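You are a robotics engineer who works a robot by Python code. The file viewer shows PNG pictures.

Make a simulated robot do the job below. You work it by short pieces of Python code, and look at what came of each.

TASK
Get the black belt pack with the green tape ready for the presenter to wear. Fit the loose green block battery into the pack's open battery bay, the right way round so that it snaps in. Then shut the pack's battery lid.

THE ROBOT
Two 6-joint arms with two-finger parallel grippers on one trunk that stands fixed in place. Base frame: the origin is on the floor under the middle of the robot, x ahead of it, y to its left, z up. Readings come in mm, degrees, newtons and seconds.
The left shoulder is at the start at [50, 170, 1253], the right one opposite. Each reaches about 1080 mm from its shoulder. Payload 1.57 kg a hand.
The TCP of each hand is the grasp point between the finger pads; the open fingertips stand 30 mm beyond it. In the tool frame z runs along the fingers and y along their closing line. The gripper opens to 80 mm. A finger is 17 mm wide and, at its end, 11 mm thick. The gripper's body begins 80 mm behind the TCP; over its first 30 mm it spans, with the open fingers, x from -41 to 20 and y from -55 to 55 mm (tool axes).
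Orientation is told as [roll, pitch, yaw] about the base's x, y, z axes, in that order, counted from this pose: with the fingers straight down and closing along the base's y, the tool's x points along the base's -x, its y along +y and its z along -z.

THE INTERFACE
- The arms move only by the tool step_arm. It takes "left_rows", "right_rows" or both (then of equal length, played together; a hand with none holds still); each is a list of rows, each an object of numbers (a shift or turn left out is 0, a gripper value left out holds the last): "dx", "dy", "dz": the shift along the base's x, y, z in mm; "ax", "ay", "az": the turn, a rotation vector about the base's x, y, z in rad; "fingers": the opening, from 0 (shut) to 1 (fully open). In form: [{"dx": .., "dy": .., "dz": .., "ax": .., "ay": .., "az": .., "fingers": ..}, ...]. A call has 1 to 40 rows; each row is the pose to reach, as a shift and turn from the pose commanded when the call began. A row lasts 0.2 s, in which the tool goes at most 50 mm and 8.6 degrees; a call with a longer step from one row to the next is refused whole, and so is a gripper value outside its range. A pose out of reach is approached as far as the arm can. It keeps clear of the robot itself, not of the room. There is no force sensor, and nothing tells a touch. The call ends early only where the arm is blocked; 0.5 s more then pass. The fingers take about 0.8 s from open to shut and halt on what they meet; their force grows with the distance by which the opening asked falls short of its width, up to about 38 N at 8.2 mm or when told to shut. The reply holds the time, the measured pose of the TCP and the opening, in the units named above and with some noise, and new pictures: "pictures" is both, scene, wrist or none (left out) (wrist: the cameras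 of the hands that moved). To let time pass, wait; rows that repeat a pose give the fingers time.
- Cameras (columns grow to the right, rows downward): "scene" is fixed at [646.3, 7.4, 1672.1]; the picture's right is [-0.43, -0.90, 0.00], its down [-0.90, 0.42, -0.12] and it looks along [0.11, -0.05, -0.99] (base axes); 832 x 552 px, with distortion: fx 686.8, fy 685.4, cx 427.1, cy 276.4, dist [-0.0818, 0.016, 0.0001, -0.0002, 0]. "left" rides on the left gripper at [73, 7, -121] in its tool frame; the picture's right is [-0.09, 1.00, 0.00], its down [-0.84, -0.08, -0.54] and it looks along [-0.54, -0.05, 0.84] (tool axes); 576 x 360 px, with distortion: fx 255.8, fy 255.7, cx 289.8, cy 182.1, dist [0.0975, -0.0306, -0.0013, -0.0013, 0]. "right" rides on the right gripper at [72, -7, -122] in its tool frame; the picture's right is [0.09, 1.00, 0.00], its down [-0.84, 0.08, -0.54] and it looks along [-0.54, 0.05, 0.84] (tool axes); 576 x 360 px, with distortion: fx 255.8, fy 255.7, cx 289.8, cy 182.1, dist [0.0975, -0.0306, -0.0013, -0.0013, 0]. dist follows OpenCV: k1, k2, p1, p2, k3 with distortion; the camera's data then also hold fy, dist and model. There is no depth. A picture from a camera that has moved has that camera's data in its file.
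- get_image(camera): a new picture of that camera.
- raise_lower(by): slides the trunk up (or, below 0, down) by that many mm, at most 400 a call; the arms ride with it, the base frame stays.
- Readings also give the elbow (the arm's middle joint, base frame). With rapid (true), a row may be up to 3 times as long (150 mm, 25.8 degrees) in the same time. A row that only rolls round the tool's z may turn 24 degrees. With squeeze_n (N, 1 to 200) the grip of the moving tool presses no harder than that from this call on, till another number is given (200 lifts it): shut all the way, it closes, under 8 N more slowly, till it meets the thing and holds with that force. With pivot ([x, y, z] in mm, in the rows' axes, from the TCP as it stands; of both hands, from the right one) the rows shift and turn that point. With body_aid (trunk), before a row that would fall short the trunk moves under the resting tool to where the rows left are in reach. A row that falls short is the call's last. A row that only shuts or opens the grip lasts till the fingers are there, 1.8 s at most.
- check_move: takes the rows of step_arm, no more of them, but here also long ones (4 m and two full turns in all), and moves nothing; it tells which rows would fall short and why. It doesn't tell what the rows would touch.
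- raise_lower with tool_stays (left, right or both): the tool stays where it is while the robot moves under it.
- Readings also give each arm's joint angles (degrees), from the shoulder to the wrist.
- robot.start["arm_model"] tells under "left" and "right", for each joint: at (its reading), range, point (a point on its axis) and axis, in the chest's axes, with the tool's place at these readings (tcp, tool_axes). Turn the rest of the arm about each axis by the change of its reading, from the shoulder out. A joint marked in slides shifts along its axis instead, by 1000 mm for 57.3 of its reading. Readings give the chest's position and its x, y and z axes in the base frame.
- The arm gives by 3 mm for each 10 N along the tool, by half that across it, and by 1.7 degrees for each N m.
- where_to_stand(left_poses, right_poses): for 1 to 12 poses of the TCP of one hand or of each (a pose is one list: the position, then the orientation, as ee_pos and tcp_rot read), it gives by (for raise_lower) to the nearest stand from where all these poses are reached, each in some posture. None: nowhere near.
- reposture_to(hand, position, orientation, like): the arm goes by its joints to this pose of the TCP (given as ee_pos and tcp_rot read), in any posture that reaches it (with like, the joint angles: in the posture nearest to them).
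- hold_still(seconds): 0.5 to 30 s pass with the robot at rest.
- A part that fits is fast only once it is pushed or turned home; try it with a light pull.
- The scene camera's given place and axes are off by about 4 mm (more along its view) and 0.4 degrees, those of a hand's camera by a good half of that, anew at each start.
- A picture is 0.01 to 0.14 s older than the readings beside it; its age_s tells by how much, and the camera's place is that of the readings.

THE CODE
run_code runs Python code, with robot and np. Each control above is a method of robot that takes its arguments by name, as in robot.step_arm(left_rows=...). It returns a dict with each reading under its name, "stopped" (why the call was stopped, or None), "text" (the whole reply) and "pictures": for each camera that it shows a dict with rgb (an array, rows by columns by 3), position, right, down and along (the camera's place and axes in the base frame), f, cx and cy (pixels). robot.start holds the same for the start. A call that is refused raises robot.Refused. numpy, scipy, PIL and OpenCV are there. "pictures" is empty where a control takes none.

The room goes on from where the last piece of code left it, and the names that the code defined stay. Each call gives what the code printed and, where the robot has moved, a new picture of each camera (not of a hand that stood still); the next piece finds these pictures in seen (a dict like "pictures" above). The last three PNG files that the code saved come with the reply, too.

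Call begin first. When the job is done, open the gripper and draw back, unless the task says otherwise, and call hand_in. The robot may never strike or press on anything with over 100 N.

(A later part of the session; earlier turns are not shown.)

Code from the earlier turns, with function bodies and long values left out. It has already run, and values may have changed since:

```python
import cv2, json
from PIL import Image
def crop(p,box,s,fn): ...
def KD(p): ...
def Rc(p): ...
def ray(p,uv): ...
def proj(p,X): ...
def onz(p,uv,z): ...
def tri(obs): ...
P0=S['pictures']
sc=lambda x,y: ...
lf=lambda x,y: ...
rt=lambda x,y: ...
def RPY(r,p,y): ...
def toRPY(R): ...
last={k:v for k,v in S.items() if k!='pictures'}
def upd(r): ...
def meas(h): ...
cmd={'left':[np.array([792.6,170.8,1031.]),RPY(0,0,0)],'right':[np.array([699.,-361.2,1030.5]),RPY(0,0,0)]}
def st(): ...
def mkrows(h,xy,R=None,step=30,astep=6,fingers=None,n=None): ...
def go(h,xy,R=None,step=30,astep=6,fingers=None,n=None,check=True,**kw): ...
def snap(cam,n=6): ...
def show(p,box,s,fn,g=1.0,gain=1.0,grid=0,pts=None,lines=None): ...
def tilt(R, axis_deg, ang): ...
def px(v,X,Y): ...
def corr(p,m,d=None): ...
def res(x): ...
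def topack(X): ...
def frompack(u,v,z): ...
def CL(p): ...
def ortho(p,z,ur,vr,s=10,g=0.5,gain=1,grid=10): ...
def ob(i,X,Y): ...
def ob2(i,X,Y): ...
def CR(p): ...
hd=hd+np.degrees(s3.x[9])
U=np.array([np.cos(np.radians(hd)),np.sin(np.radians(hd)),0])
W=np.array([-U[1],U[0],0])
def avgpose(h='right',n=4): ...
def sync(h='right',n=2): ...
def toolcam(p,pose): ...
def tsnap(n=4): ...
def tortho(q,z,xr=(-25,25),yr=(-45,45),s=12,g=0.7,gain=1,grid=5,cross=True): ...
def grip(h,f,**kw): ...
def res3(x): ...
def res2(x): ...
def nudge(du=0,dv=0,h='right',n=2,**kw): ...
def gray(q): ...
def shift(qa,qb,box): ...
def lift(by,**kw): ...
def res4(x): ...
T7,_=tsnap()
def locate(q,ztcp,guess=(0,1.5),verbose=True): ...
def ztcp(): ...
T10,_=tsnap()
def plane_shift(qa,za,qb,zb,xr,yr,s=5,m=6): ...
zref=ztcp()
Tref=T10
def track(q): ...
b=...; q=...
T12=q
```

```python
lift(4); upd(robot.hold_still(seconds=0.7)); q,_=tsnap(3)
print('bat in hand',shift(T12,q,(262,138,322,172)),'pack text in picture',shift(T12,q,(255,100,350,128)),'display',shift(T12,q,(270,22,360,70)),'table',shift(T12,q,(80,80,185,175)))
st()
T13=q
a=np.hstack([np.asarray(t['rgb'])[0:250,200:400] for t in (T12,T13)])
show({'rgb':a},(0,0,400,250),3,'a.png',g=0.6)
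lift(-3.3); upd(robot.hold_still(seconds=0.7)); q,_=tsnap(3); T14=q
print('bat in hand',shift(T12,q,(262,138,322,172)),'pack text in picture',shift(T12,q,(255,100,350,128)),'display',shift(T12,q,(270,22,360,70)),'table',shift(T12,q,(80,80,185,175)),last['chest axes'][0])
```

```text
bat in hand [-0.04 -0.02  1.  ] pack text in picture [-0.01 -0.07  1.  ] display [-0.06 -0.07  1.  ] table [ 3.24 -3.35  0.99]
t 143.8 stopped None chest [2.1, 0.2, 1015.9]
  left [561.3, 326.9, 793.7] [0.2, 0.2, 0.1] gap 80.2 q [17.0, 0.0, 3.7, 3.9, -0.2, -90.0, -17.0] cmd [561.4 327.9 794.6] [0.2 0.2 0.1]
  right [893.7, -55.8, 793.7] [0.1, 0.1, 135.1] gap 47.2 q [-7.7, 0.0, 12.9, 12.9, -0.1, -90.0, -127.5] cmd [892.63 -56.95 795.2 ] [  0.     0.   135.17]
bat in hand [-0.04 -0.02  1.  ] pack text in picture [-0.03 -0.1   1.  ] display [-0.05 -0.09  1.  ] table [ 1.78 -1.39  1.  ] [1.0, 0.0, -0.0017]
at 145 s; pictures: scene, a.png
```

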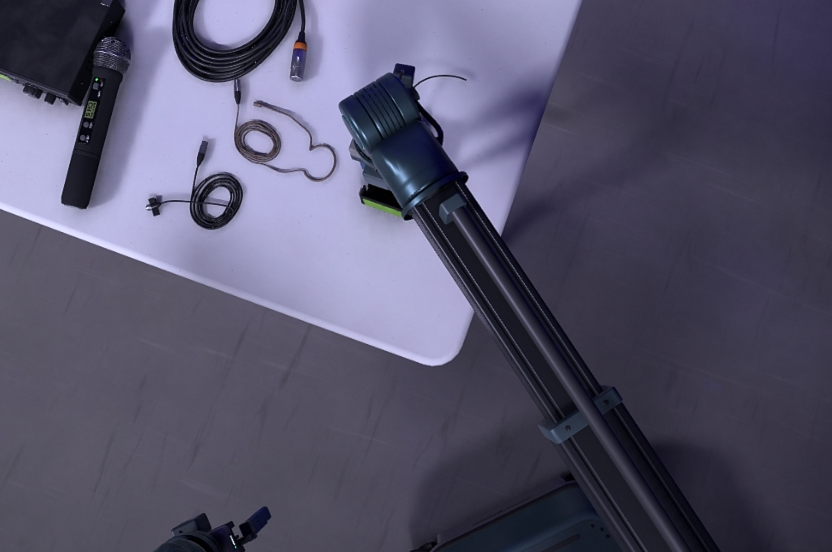

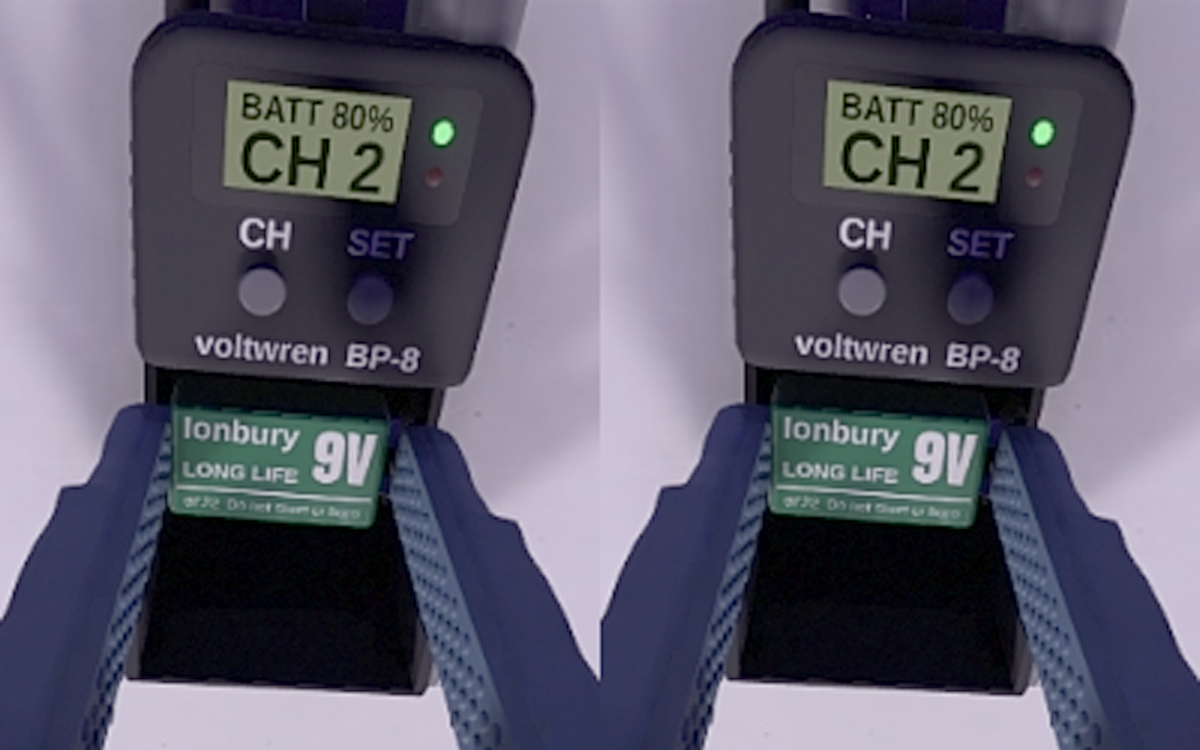

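```python
lift(-0.3); grip('right',0.74); upd(robot.hold_still(seconds=0.7)); st()
lift(50); upd(robot.hold_still(seconds=0.7))
T15,W15=tsnap(); locate(T15,ztcp(),guess=(0,2))
show(T15,(220,10,380,200),6,'a.png',g=0.55,grid=10)
go('right',cmd['right'][0],RPY(0,0,hd+90),fingers=1.0); upd(robot.hold_still(seconds=0.7)); st()
T16,W16=tsnap()
show(T16,(200,50,400,220),6,'b.png',g=0.5,grid=10)
```

```text
t 147.6 stopped None chest [1.6, -0.5, 1013.4]
  left [560.8, 326.8, 791.5] [0.2, 0.2, 0.1] gap 80.2 q [17.0, 0.0, 3.7, 3.9, -0.2, -90.0, -17.0] cmd [561.4 327.9 791. ] [0.2 0.2 0.1]
  right [892.2, -56.8, 791.4] [0.2, 0.1, 135.1] gap 59.5 q [-7.7, 0.0, 12.9, 12.9, -0.1, -90.1, -127.4] cmd [892.63 -56.95 791.6 ] [  0.     0.   135.17]
{'u': 0.87, 'v': 0.92, 'sep': 18.86, 'ang': -0.29, 'dia': 7.76}
t 153.6 stopped None chest [2.1, 1.7, 1061.7]
  left [560.9, 327.9, 841.0] [0.2, 0.2, 0.1] gap 80.2 q [17.1, 0.0, 3.7, 3.9, -0.2, -90.0, -17.0] cmd [561.4 327.9 841. ] [0.2 0.2 0.1]
  right [893.4, -56.5, 840.9] [-0.3, 0.1, 45.3] gap 79.3 q [-7.7, 0.0, 12.8, 12.9, -0.3, -89.8, -37.4] cmd [892.63 -56.95 841.6 ] [ 0.    0.   45.17]
at 154 s; pictures: scene, right, left, a.png, b.png
```

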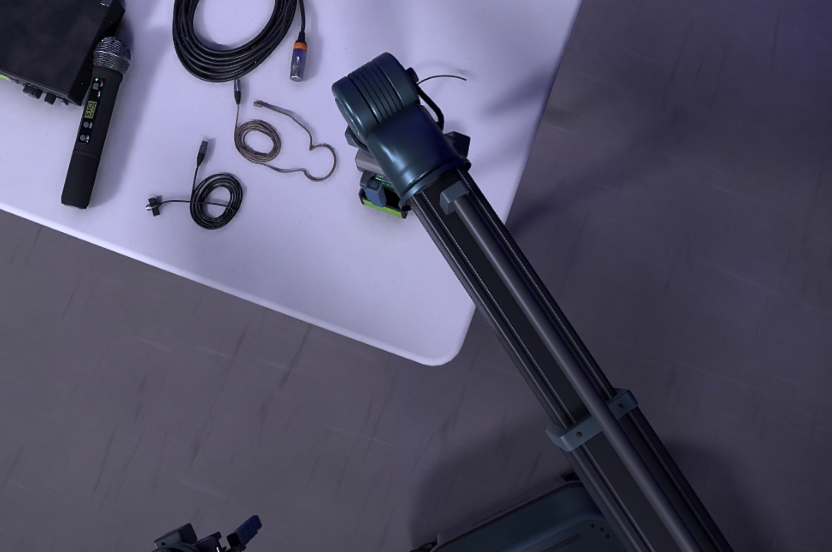

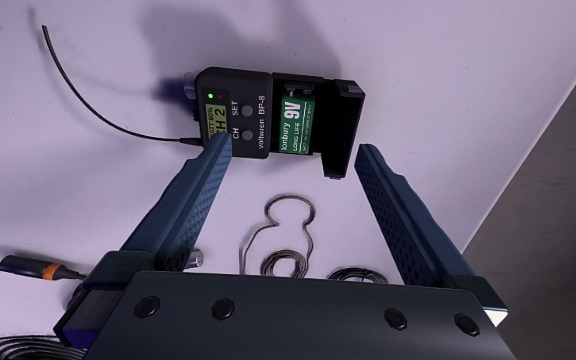

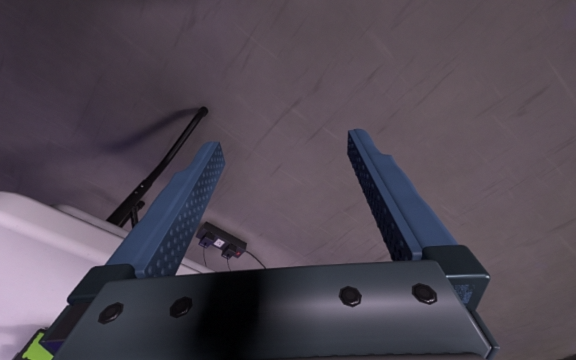

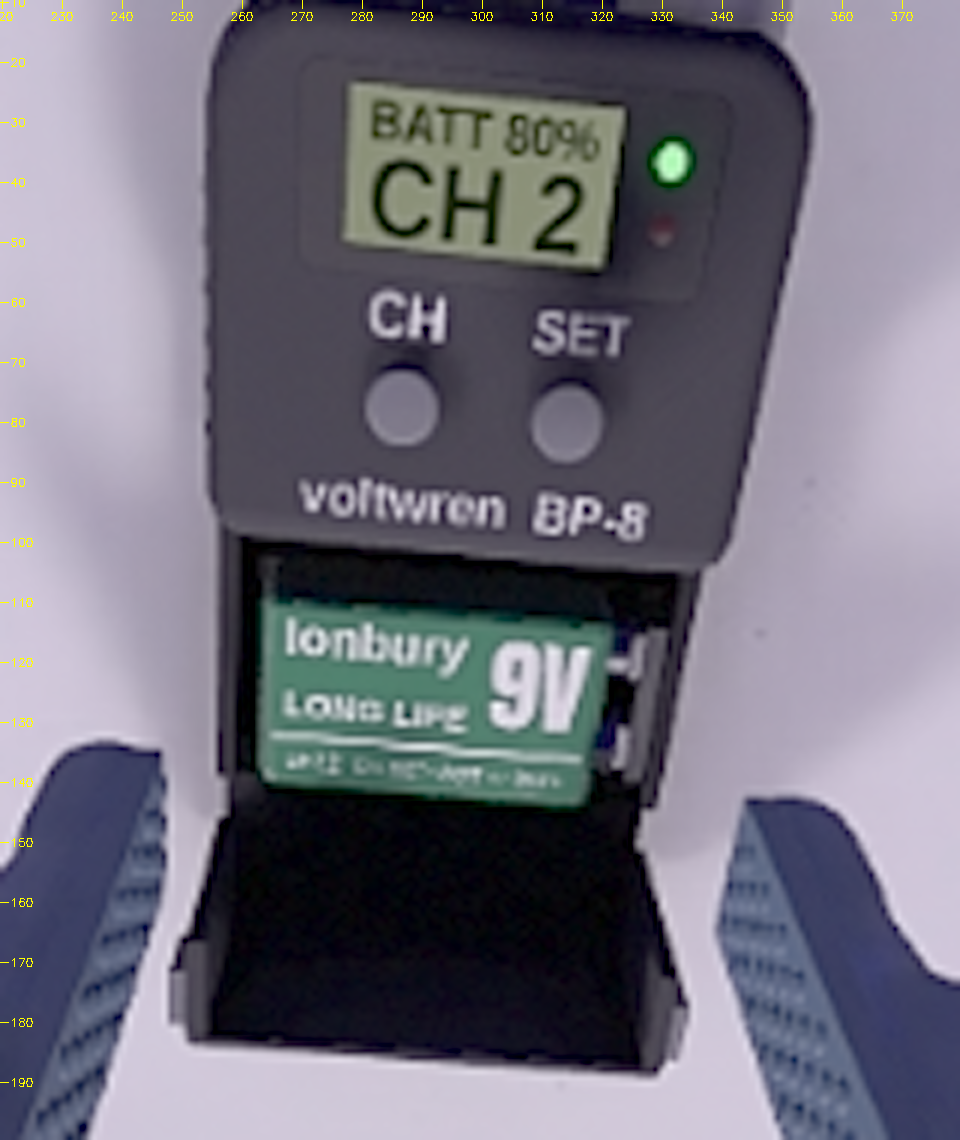

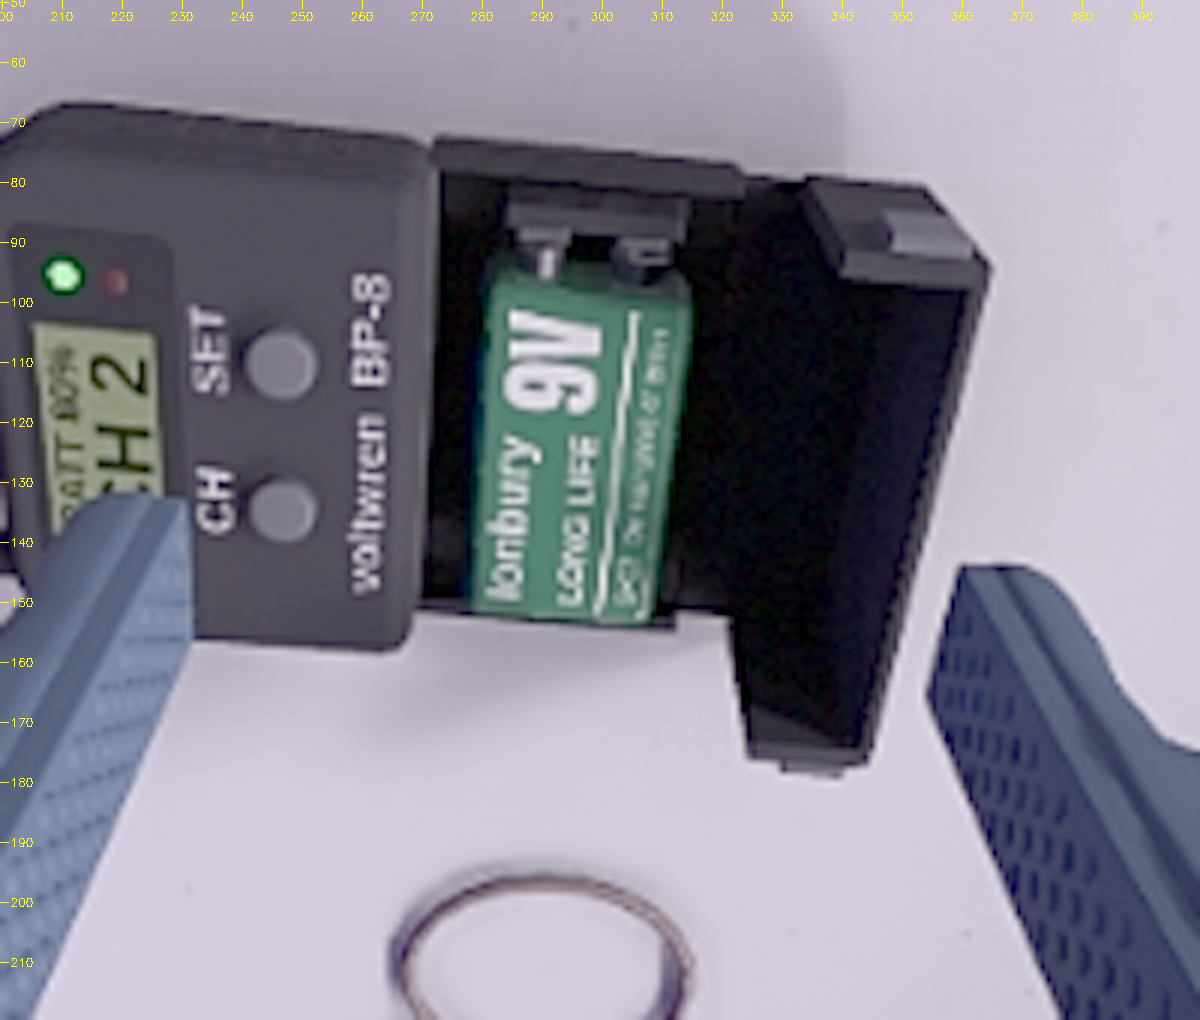

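```python
Rl=RPY(0,0,hd+90)
# pack frame in terms of my commanded pose: the TCP now stands at u 0.6, v 1.2
Oc=cmd['right'][0]-0.6*U-1.2*W; Oc[2]=0
def at(u,v=0,**kw):
    r=go('right',Oc+u*U+v*W,**kw)
    if r['stopped']: raise RuntimeError('stopped')
def tipz(z): return lift(z+30-ztcp())
at(-61,fingers=0.0,step=15); upd(robot.hold_still(seconds=1))
tipz(780); upd(robot.hold_still(seconds=0.5)); st()
frames=[tsnap(3)[0]]
at(-47,step=3); frames.append(tsnap(3)[0])
tipz(784); at(-39,step=3); frames.append(tsnap(3)[0]); st()
def strip(fr,box,s,fn,g=0.55,cols=3):
    x0,y0,x1,y1=box; ims=[np.asarray(f['rgb'])[y0:y1,x0:x1] for f in fr]
    while len(ims)%cols: ims.append(np.zeros_like(ims[0]))
    a=np.vstack([np.hstack(ims[i:i+cols]) for i in range(0,len(ims),cols)])
    show({'rgb':a},(0,0,a.shape[1],a.shape[0]),s,fn,g=g)
strip(frames,(130,70,340,230),3,'a.png',cols=2)
```

```text
t 159.0 stopped None chest [1.4, 1.0, 1032.0]
  left [560.1, 327.5, 810.7] [0.2, 0.2, 0.1] gap 80.2 q [17.1, 0.0, 3.7, 3.9, -0.2, -90.0, -17.0] cmd [561.4 327.9 810. ] [0.2 0.2 0.1]
  right [849.9, -14.5, 809.5] [0.0, 0.4, 45.1] gap 0.1 q [-11.0, 0.0, 11.9, 11.9, -0.2, -90.3, -34.1] cmd [848.09 -14.37 810.6 ] [ 0.    0.   45.17]
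t 163.0 stopped None chest [1.2, 0.8, 1035.0]
  left [561.0, 326.9, 814.4] [0.2, 0.2, 0.1] gap 80.2 q [17.1, 0.0, 3.7, 3.9, -0.2, -90.0, -17.0] cmd [561.4 327.9 814. ] [0.2 0.2 0.1]
  right [866.1, -30.5, 813.4] [0.1, 0.4, 45.1] gap 0.1 q [-9.8, 0.0, 12.2, 12.3, -0.2, -90.3, -35.3] cmd [863.7  -29.88 814.6 ] [ 0.    0.   45.17]
at 163 s; pictures: scene, right, left, a.png
```

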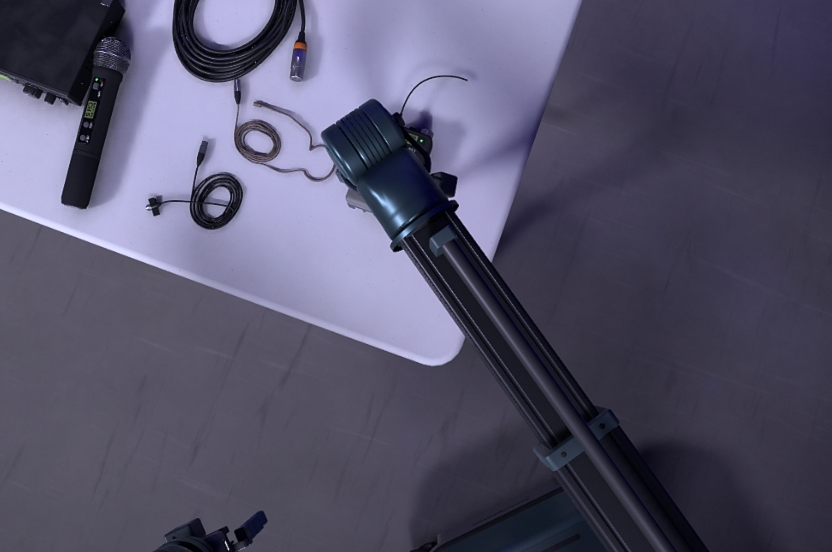

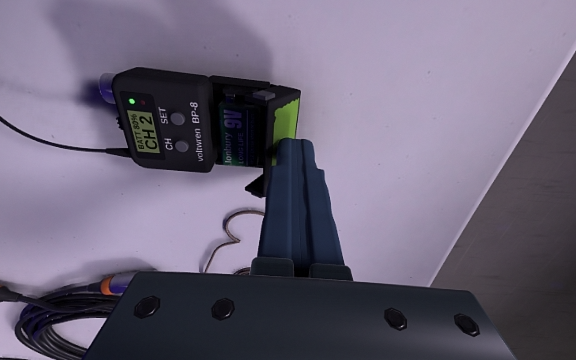

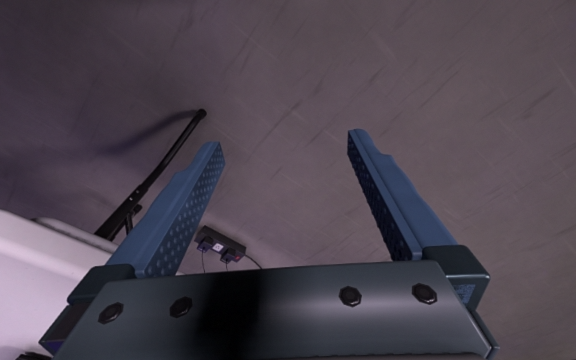

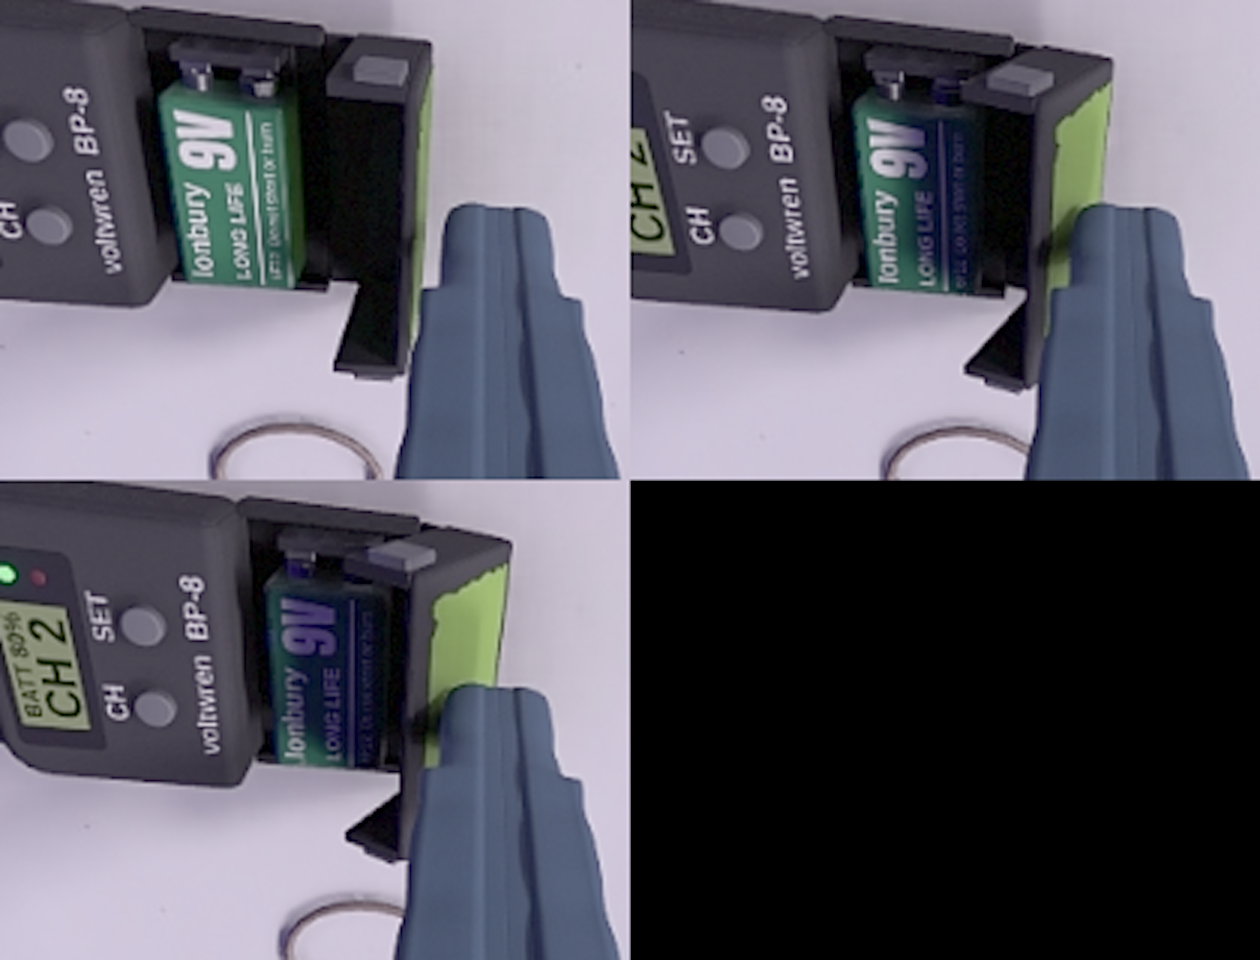

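```python
def where(q):
    # TCP position in the pack's frame, hand at yaw hd+90 (tool x = -v, tool y = -u)
    c=cmd['right'][0]-Oc; u,v=c@U,c@W
    d=plane_shift(T16,841.0-773.5,q,ztcp()-773.5,(-12,22),(-52,-20),m=6) if False else None
    zb=ztcp()-773.5
    A=tortho(T16,841.0-773.5,(-22,24),(-50+0.6,-21+0.6),5,g=.5,grid=0).astype(np.float32).mean(2)
    m=12
    B=tortho(q,zb,(-22+(v-1.2)-m,24+(v-1.2)+m),(-50+u-m,-21+u+m),5,g=.5,grid=0).astype(np.float32).mean(2)
    hp=lambda a:a-cv2.GaussianBlur(a,(0,0),10)
    rr=cv2.matchTemplate(hp(B),hp(A),cv2.TM_CCOEFF_NORMED); _,cc,_,l=cv2.minMaxLoc(rr)
    return 'pack moved du %.1f dv %.1f (match %.2f)'%(-(l[0]/5-m),(l[1]/5-m),cc)
print(where(frames[-1]))
frames=[]
tipz(786); at(-30,step=3); frames.append(tsnap(3)[0]); print(where(frames[-1]))
at(-21,step=3); frames.append(tsnap(3)[0]); print(where(frames[-1]))
at(-12,step=3); frames.append(tsnap(3)[0]); print(where(frames[-1])); st()
strip(frames,(160,70,370,230),3,'a.png',cols=2)
```

```text
pack moved du -0.2 dv -0.6 (match 0.83)
pack moved du -0.0 dv -0.4 (match 0.84)
pack moved du 0.2 dv 0.4 (match 0.85)
pack moved du 0.4 dv -0.6 (match 0.85)
t 166.5 stopped None chest [1.7, 0.5, 1036.8]
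  left [560.3, 327.8, 815.9] [0.2, 0.2, 0.1] gap 80.2 q [17.1, 0.0, 3.7, 3.9, -0.2, -90.0, -17.0] cmd [561.4 327.9 816. ] [0.2 0.2 0.1]
  right [885.1, -48.0, 815.7] [0.1, 0.4, 45.1] gap 0.1 q [-8.3, 0.0, 12.7, 12.7, -0.2, -90.3, -36.8] cmd [882.84 -48.92 816.6 ] [ 0.    0.   45.17]
at 167 s; pictures: scene, right, a.png
```

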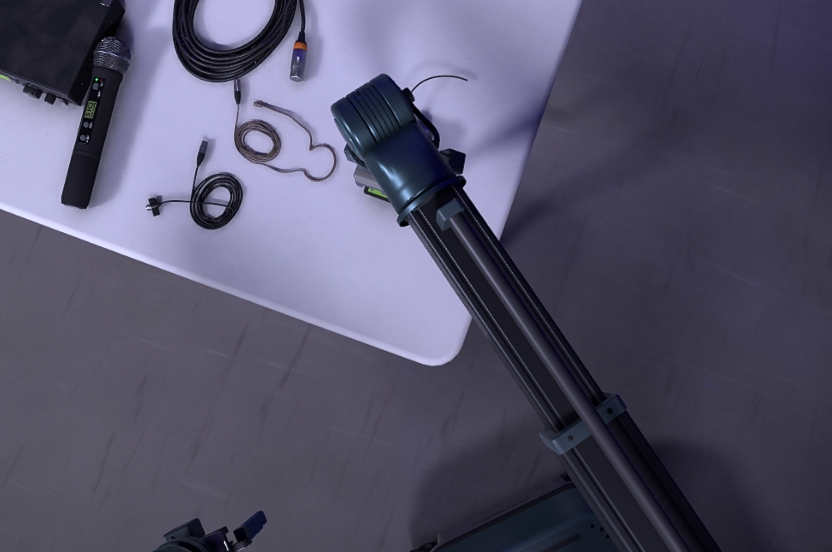

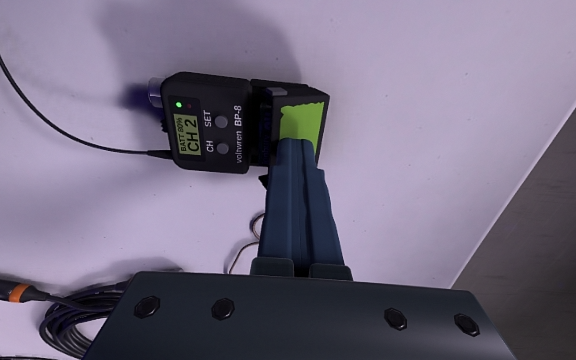

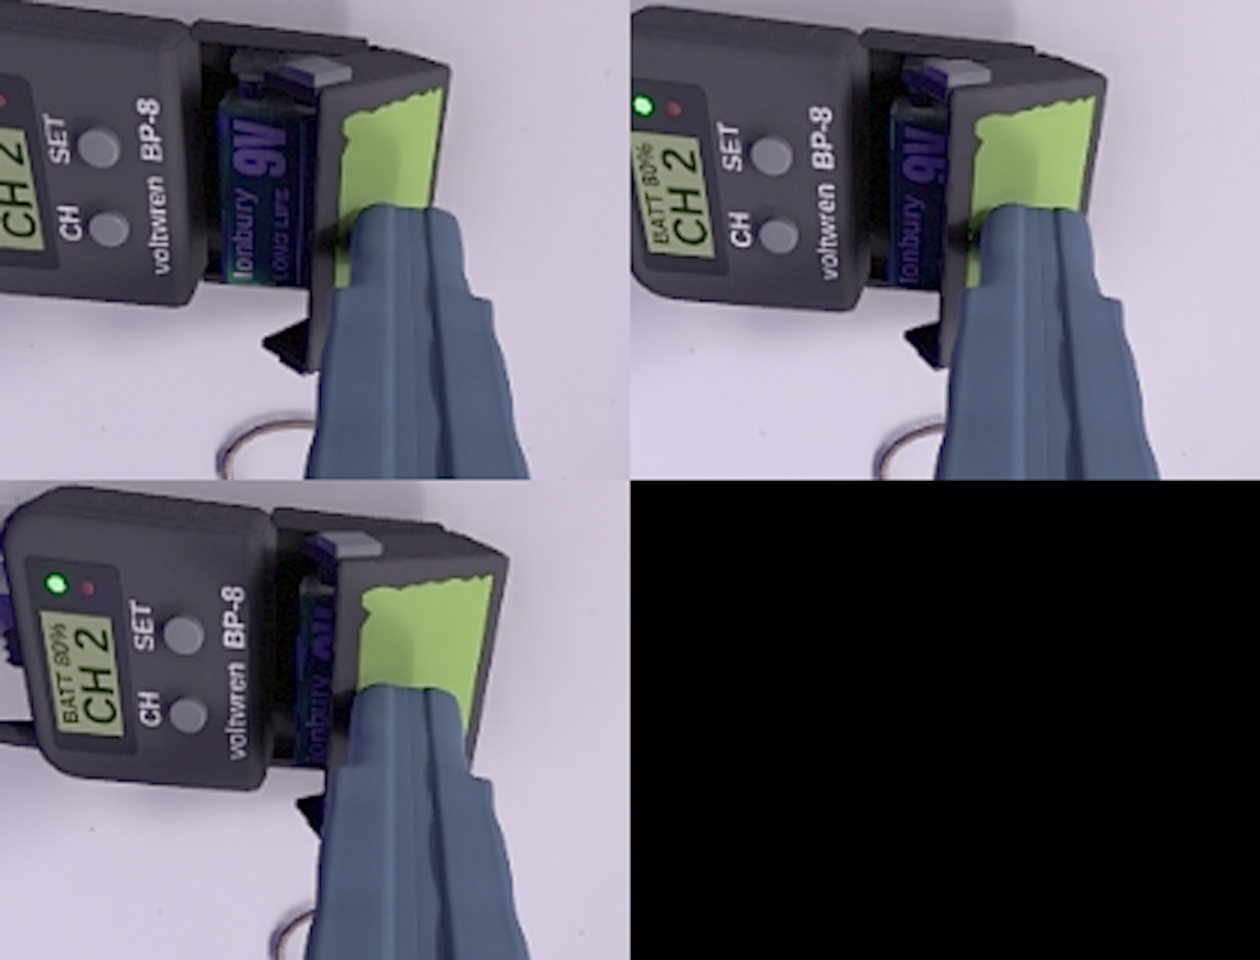

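```python
frames=[]
for z,u in ((784,-7),(781.5,-2),(779,2),(777,4)):
    tipz(z); at(u,step=2.5); frames.append(tsnap(3)[0]); print(z,where(frames[-1]),last['right_ee_pos'],last['right_tcp_rot'],last['chest axes'][0])
strip(frames,(170,70,380,230),3,'a.png',cols=2)
```

```text
784 pack moved du 0.6 dv 0.4 (match 0.85) [887.2, -52.6, 812.8] [0.1, 0.4, 45.1] [1.0, 0.0, -0.0016]
781.5 pack moved du 0.4 dv -0.4 (match 0.84) [892.7, -55.7, 811.6] [0.1, 0.4, 45.1] [1.0, 0.0, -0.0016]
779 pack moved du -0.0 dv -0.8 (match 0.88) [894.9, -58.8, 809.3] [0.1, 0.4, 45.1] [1.0, 0.0, -0.0016]
777 pack moved du 0.4 dv -0.4 (match 0.86) [895.4, -59.5, 808.2] [0.1, 0.4, 45.1] [1.0, 0.0, -0.0016]
at 172 s; pictures: scene, right, left, a.png
```

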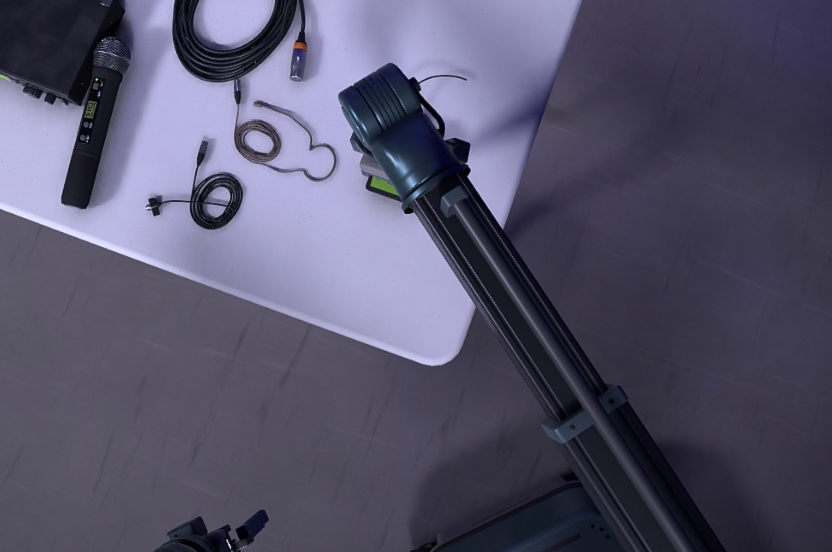

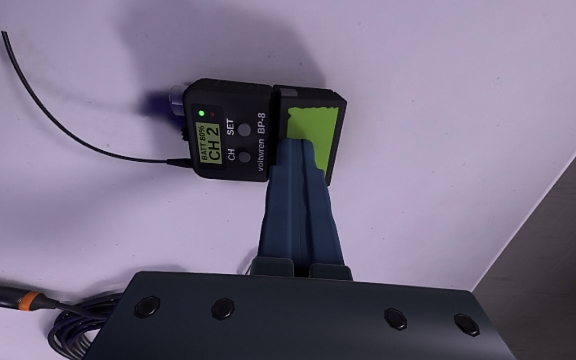

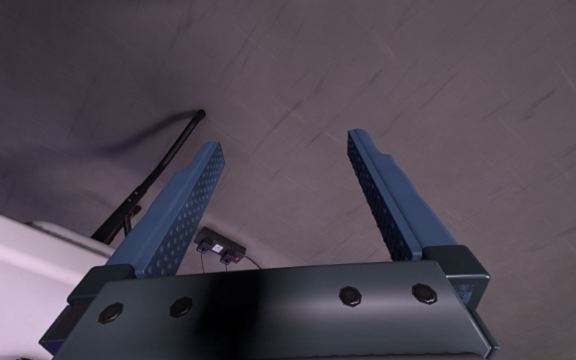

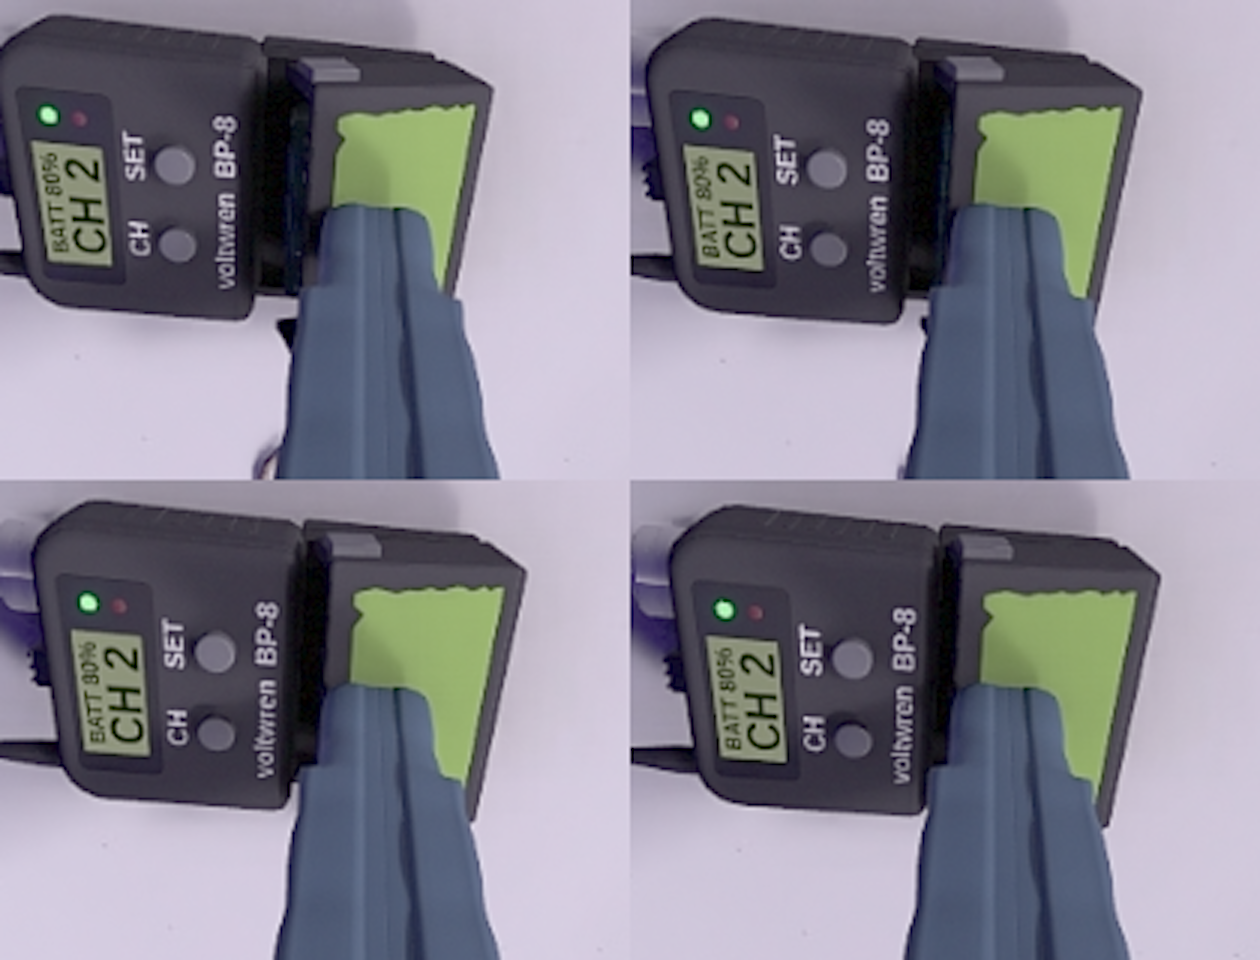

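```python
at(5.5,step=2.5)
q0=tsnap(3)[0]; frames=[]
for z in (776,775,774,773,772,771):
    tipz(z); upd(robot.hold_still(seconds=0.5)); q=tsnap(3)[0]; frames.append(q)
    lid=shift(q0,q,(280,100,345,130)); body=shift(q0,q,(195,105,268,172))
    print(z,'lid-body',lid-body,'body',body,last['right_ee_pos'],last['right_tcp_rot'],last['chest axes'][0])
    if last['chest axes'][0][2]>0.0: break
strip(frames,(235,70,365,190),3.3,'a.png',cols=3)
```

```text
776 lid-body [-0.63 -0.46  0.01] body [-0.28  0.32  0.99] [897.8, -61.2, 805.6] [0.0, 0.4, 45.1] [1.0, 0.0, -0.0016]
775 lid-body [-1.19 -0.91  0.01] body [-0.52  0.53  0.98] [897.6, -60.3, 805.6] [0.0, 0.4, 45.1] [1.0, 0.0, -0.0016]
774 lid-body [-1.94 -1.36  0.01] body [-1.18  1.94  0.98] [897.5, -60.7, 804.0] [0.0, 0.4, 45.1] [1.0, 0.0, -0.0016]
773 lid-body [-3.46 -2.4   0.01] body [-1.15  1.47  0.96] [898.1, -60.9, 802.8] [0.0, 0.4, 45.1] [1.0, 0.0, -0.0016]
772 lid-body [-3.1  -2.33  0.02] body [-1.79  2.82  0.95] [897.5, -62.2, 802.5] [0.0, 0.4, 45.1] [1.0, 0.0, -0.0016]
771 lid-body [-2.82 -2.33  0.02] body [-1.75  2.75  0.94] [897.8, -62.1, 802.0] [0.0, 0.4, 45.1] [1.0, 0.0, -0.0011]
at 180 s; pictures: scene, right, left, a.png
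```

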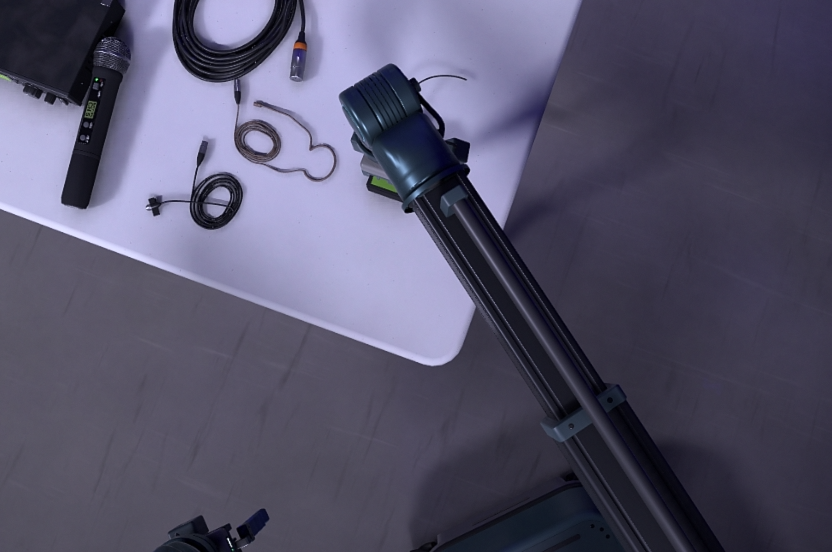

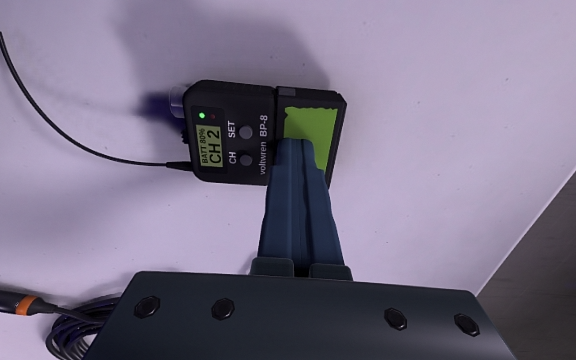

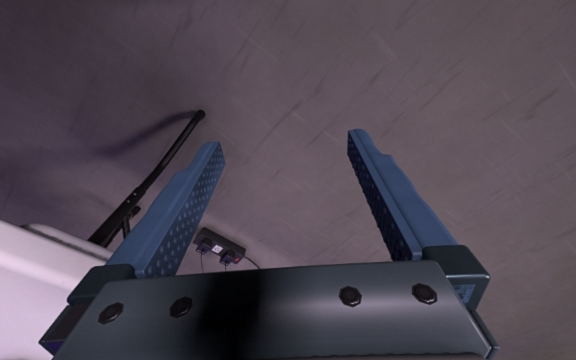

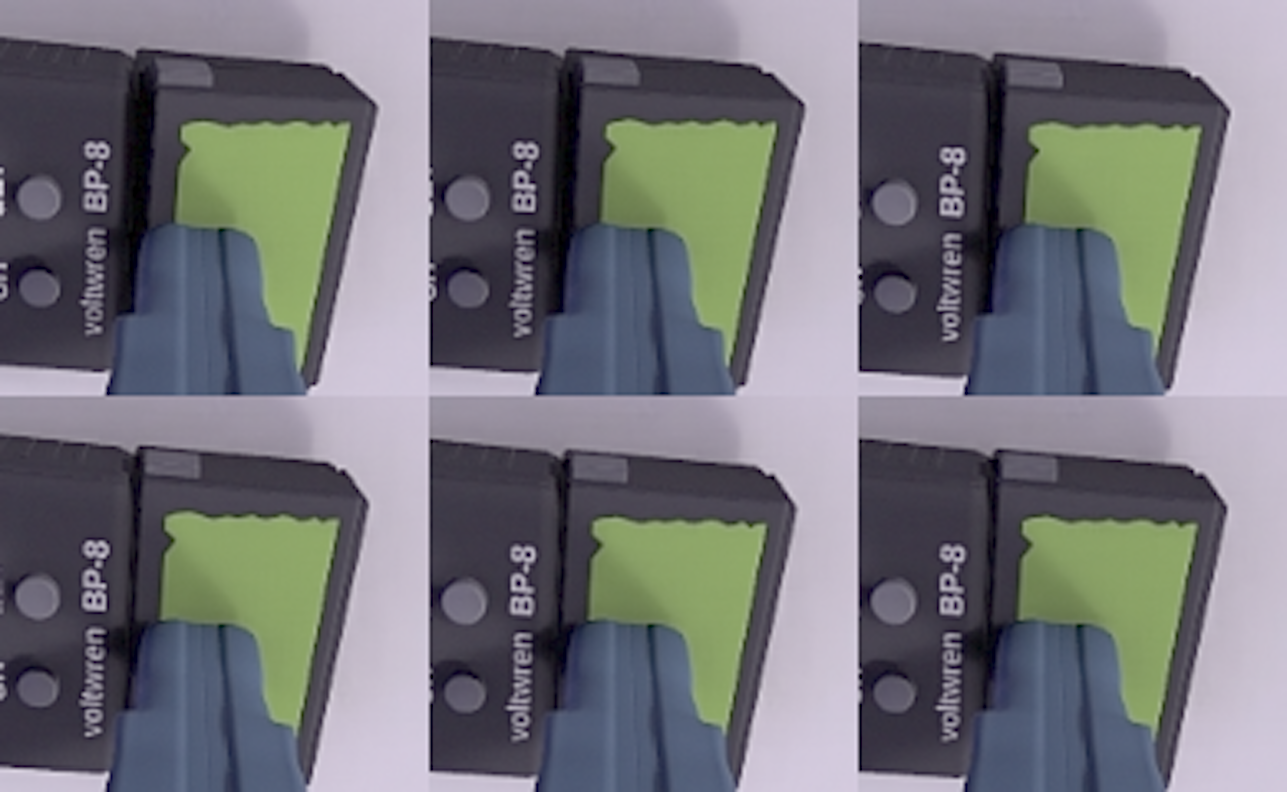

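```python
tipz(770); upd(robot.hold_still(seconds=0.5)); q=tsnap(3)[0]
print('pressed',shift(q0,q,(280,100,345,130))-shift(q0,q,(195,105,268,172)),last['right_ee_pos'],last['chest axes'][0])
tipz(777); upd(robot.hold_still(seconds=1.5)); q=tsnap(3)[0]
print('released',shift(q0,q,(280,100,345,130))-shift(q0,q,(195,105,268,172)),last['right_ee_pos'],last['chest axes'][0])
tipz(800); at(5.5,-62,fingers=1.0,step=15); tipz(765); upd(robot.hold_still(seconds=1.0)); st()
T17,W17=tsnap(8)
show(T17,(215,140,365,260),8,'a.png',g=0.5,gain=1.3,grid=10)
```

```text
pressed [-2.71 -2.59  0.02] [897.4, -60.9, 802.1] [1.0, 0.0, 0.0001]
released [-4.95 -1.81 -0.01] [896.7, -59.5, 806.5] [1.0, 0.0, -0.0016]
t 187.4 stopped None chest [1.1, 0.8, 1016.1]
  left [561.3, 327.8, 795.2] [0.2, 0.2, 0.1] gap 80.2 q [17.0, 0.0, 3.7, 3.9, -0.2, -90.0, -16.9] cmd [561.4 327.9 795. ] [0.2 0.2 0.1]
  right [851.6, -105.1, 795.2] [0.0, 0.4, 45.0] gap 79.8 q [-4.7, 0.0, 11.6, 11.6, -0.3, -90.2, -40.4] cmd [ 851.54 -105.23  795.6 ] [ 0.    0.   45.17]
at 187 s; pictures: scene, right, left, a.png
```

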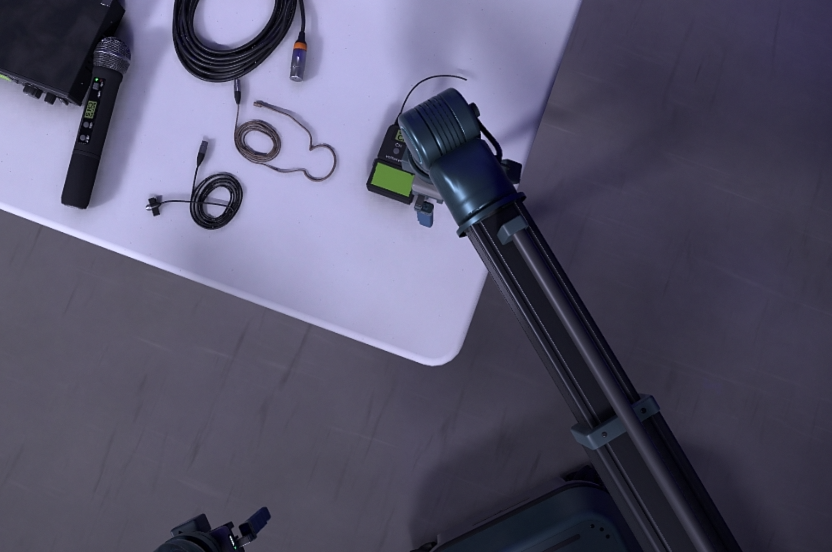

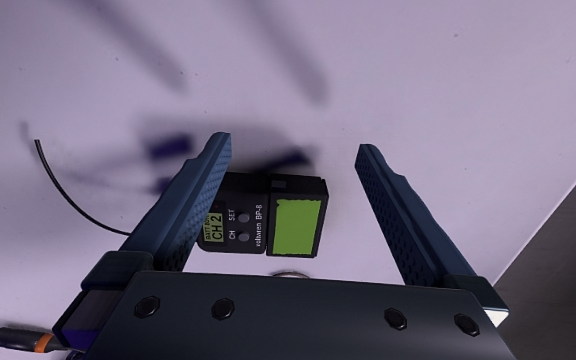

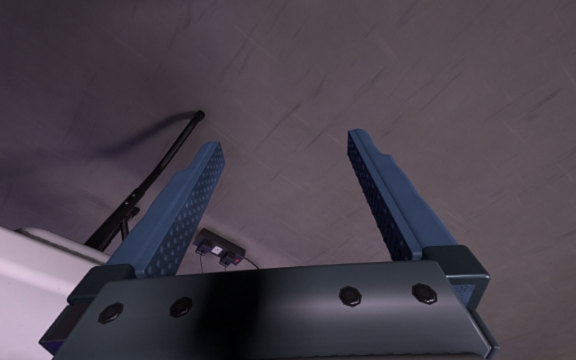

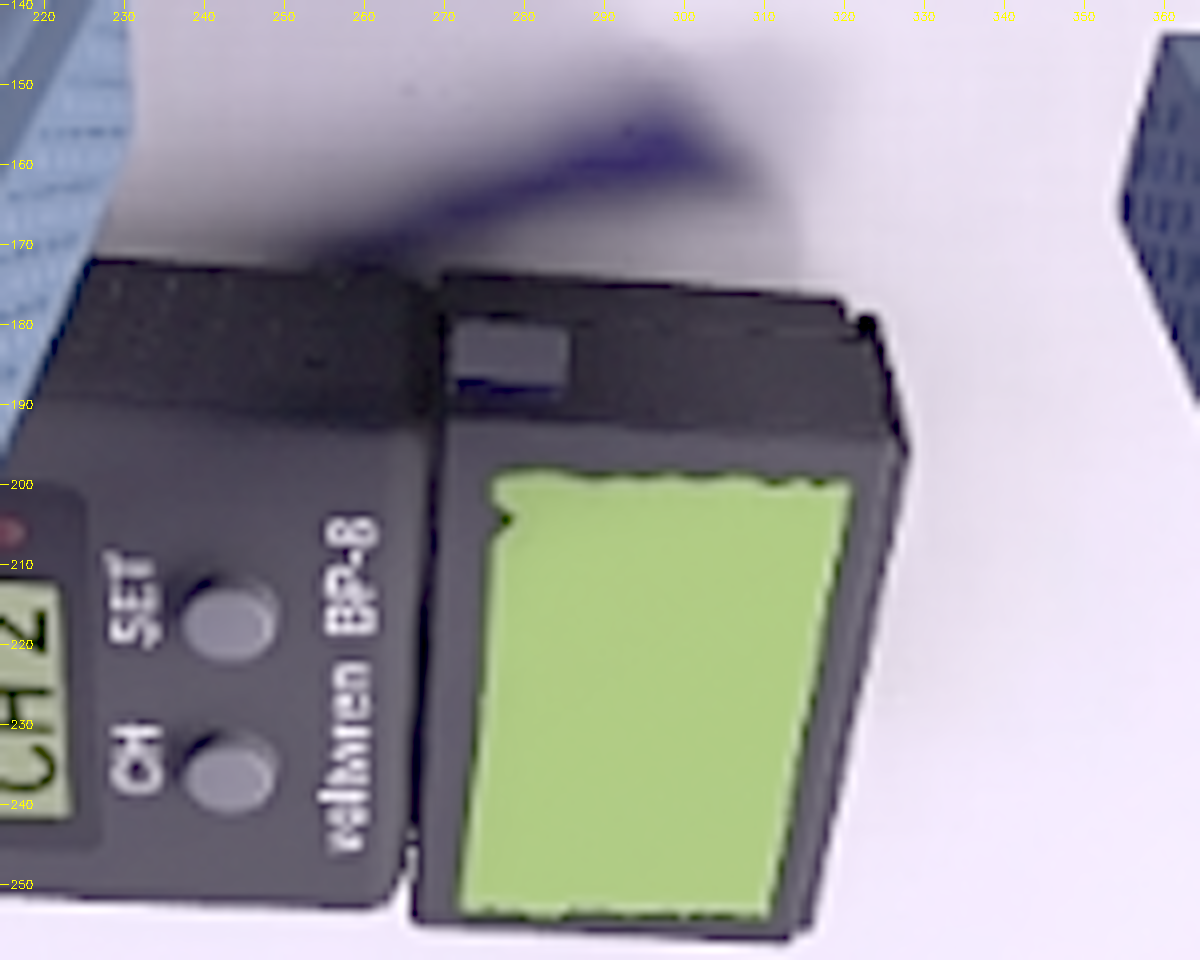

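```python
def side(q,X,Y,v):
    uv=((X+.5)/8-.5+215,(Y+.5)/8-.5+140); o,d=ray(q,uv)
    x=-(v-(-62)); P=o+d*(x-o[0])/d[0]
    return np.array([5.5-P[1],795.0-P[2]])
for n,(X,Y,v) in dict(lid_front_far=(414,923,31.6),lid_rear_far=(790,942,31.6),lid_front_near=(447,418,-31.6),lid_rear_near=(893,442,-31.6),base_front=(442,269,-31.6),base_rear=(842,299,-31.6),body_far_a=(10,895,31),body_far_b=(370,908,31)).items():
    print(n,side(T17,X,Y,v))
tipz(800); at(5.5,0,step=15); tipz(777); upd(robot.hold_still(seconds=0.5))
T18,_=tsnap(4)
a=tortho(frames[-1],801.5-772.3,(10,40),(-45,30),12,g=.5,gain=1.3,cross=False); b=tortho(T18,807-772.3,(10,40),(-45,30),12,g=.5,gain=1.3,cross=False)
Image.fromarray(np.vstack([a,b])).save('a.png')
lift(150)
go('right',(700,-360),RPY(0,0,0)); upd(robot.hold_still(seconds=2)); st()
sc1=snap('scene',4)
strip([P0['scene'],sc1],(330,60,490,310),4,'b.png',g=0.8,cols=2)
print('pack shift px',shift(P0['scene'],sc1,(375,70,470,160)))
```

```text
lid_front_far [ 19.59 771.26]
lid_rear_far [-19.32 770.65]
lid_front_near [ 19.28 770.5 ]
lid_rear_near [-19.94 769.16]
base_front [ 21.44 745.88]
base_rear [-17.62 745.75]
body_far_a [ 60.3  770.99]
body_far_b [ 24.22 770.18]
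t 198.6 stopped None chest [1.5, -0.3, 1178.2]
  left [560.4, 327.4, 956.8] [0.2, 0.2, 0.1] gap 80.2 q [17.1, 0.0, 3.7, 3.9, -0.2, -90.0, -17.0] cmd [561.4 327.9 957. ] [0.2 0.2 0.1]
  right [701.0, -358.4, 958.5] [-0.1, 0.1, 0.2] gap 79.8 q [16.1, 0.0, 7.9, 7.9, -0.1, -90.0, -16.3] cmd [ 700.  -360.   957.6] [0. 0. 0.]
pack shift px [-0.51 -0.33  0.98]
at 199 s; pictures: scene, right, left, a.png, b.png
```

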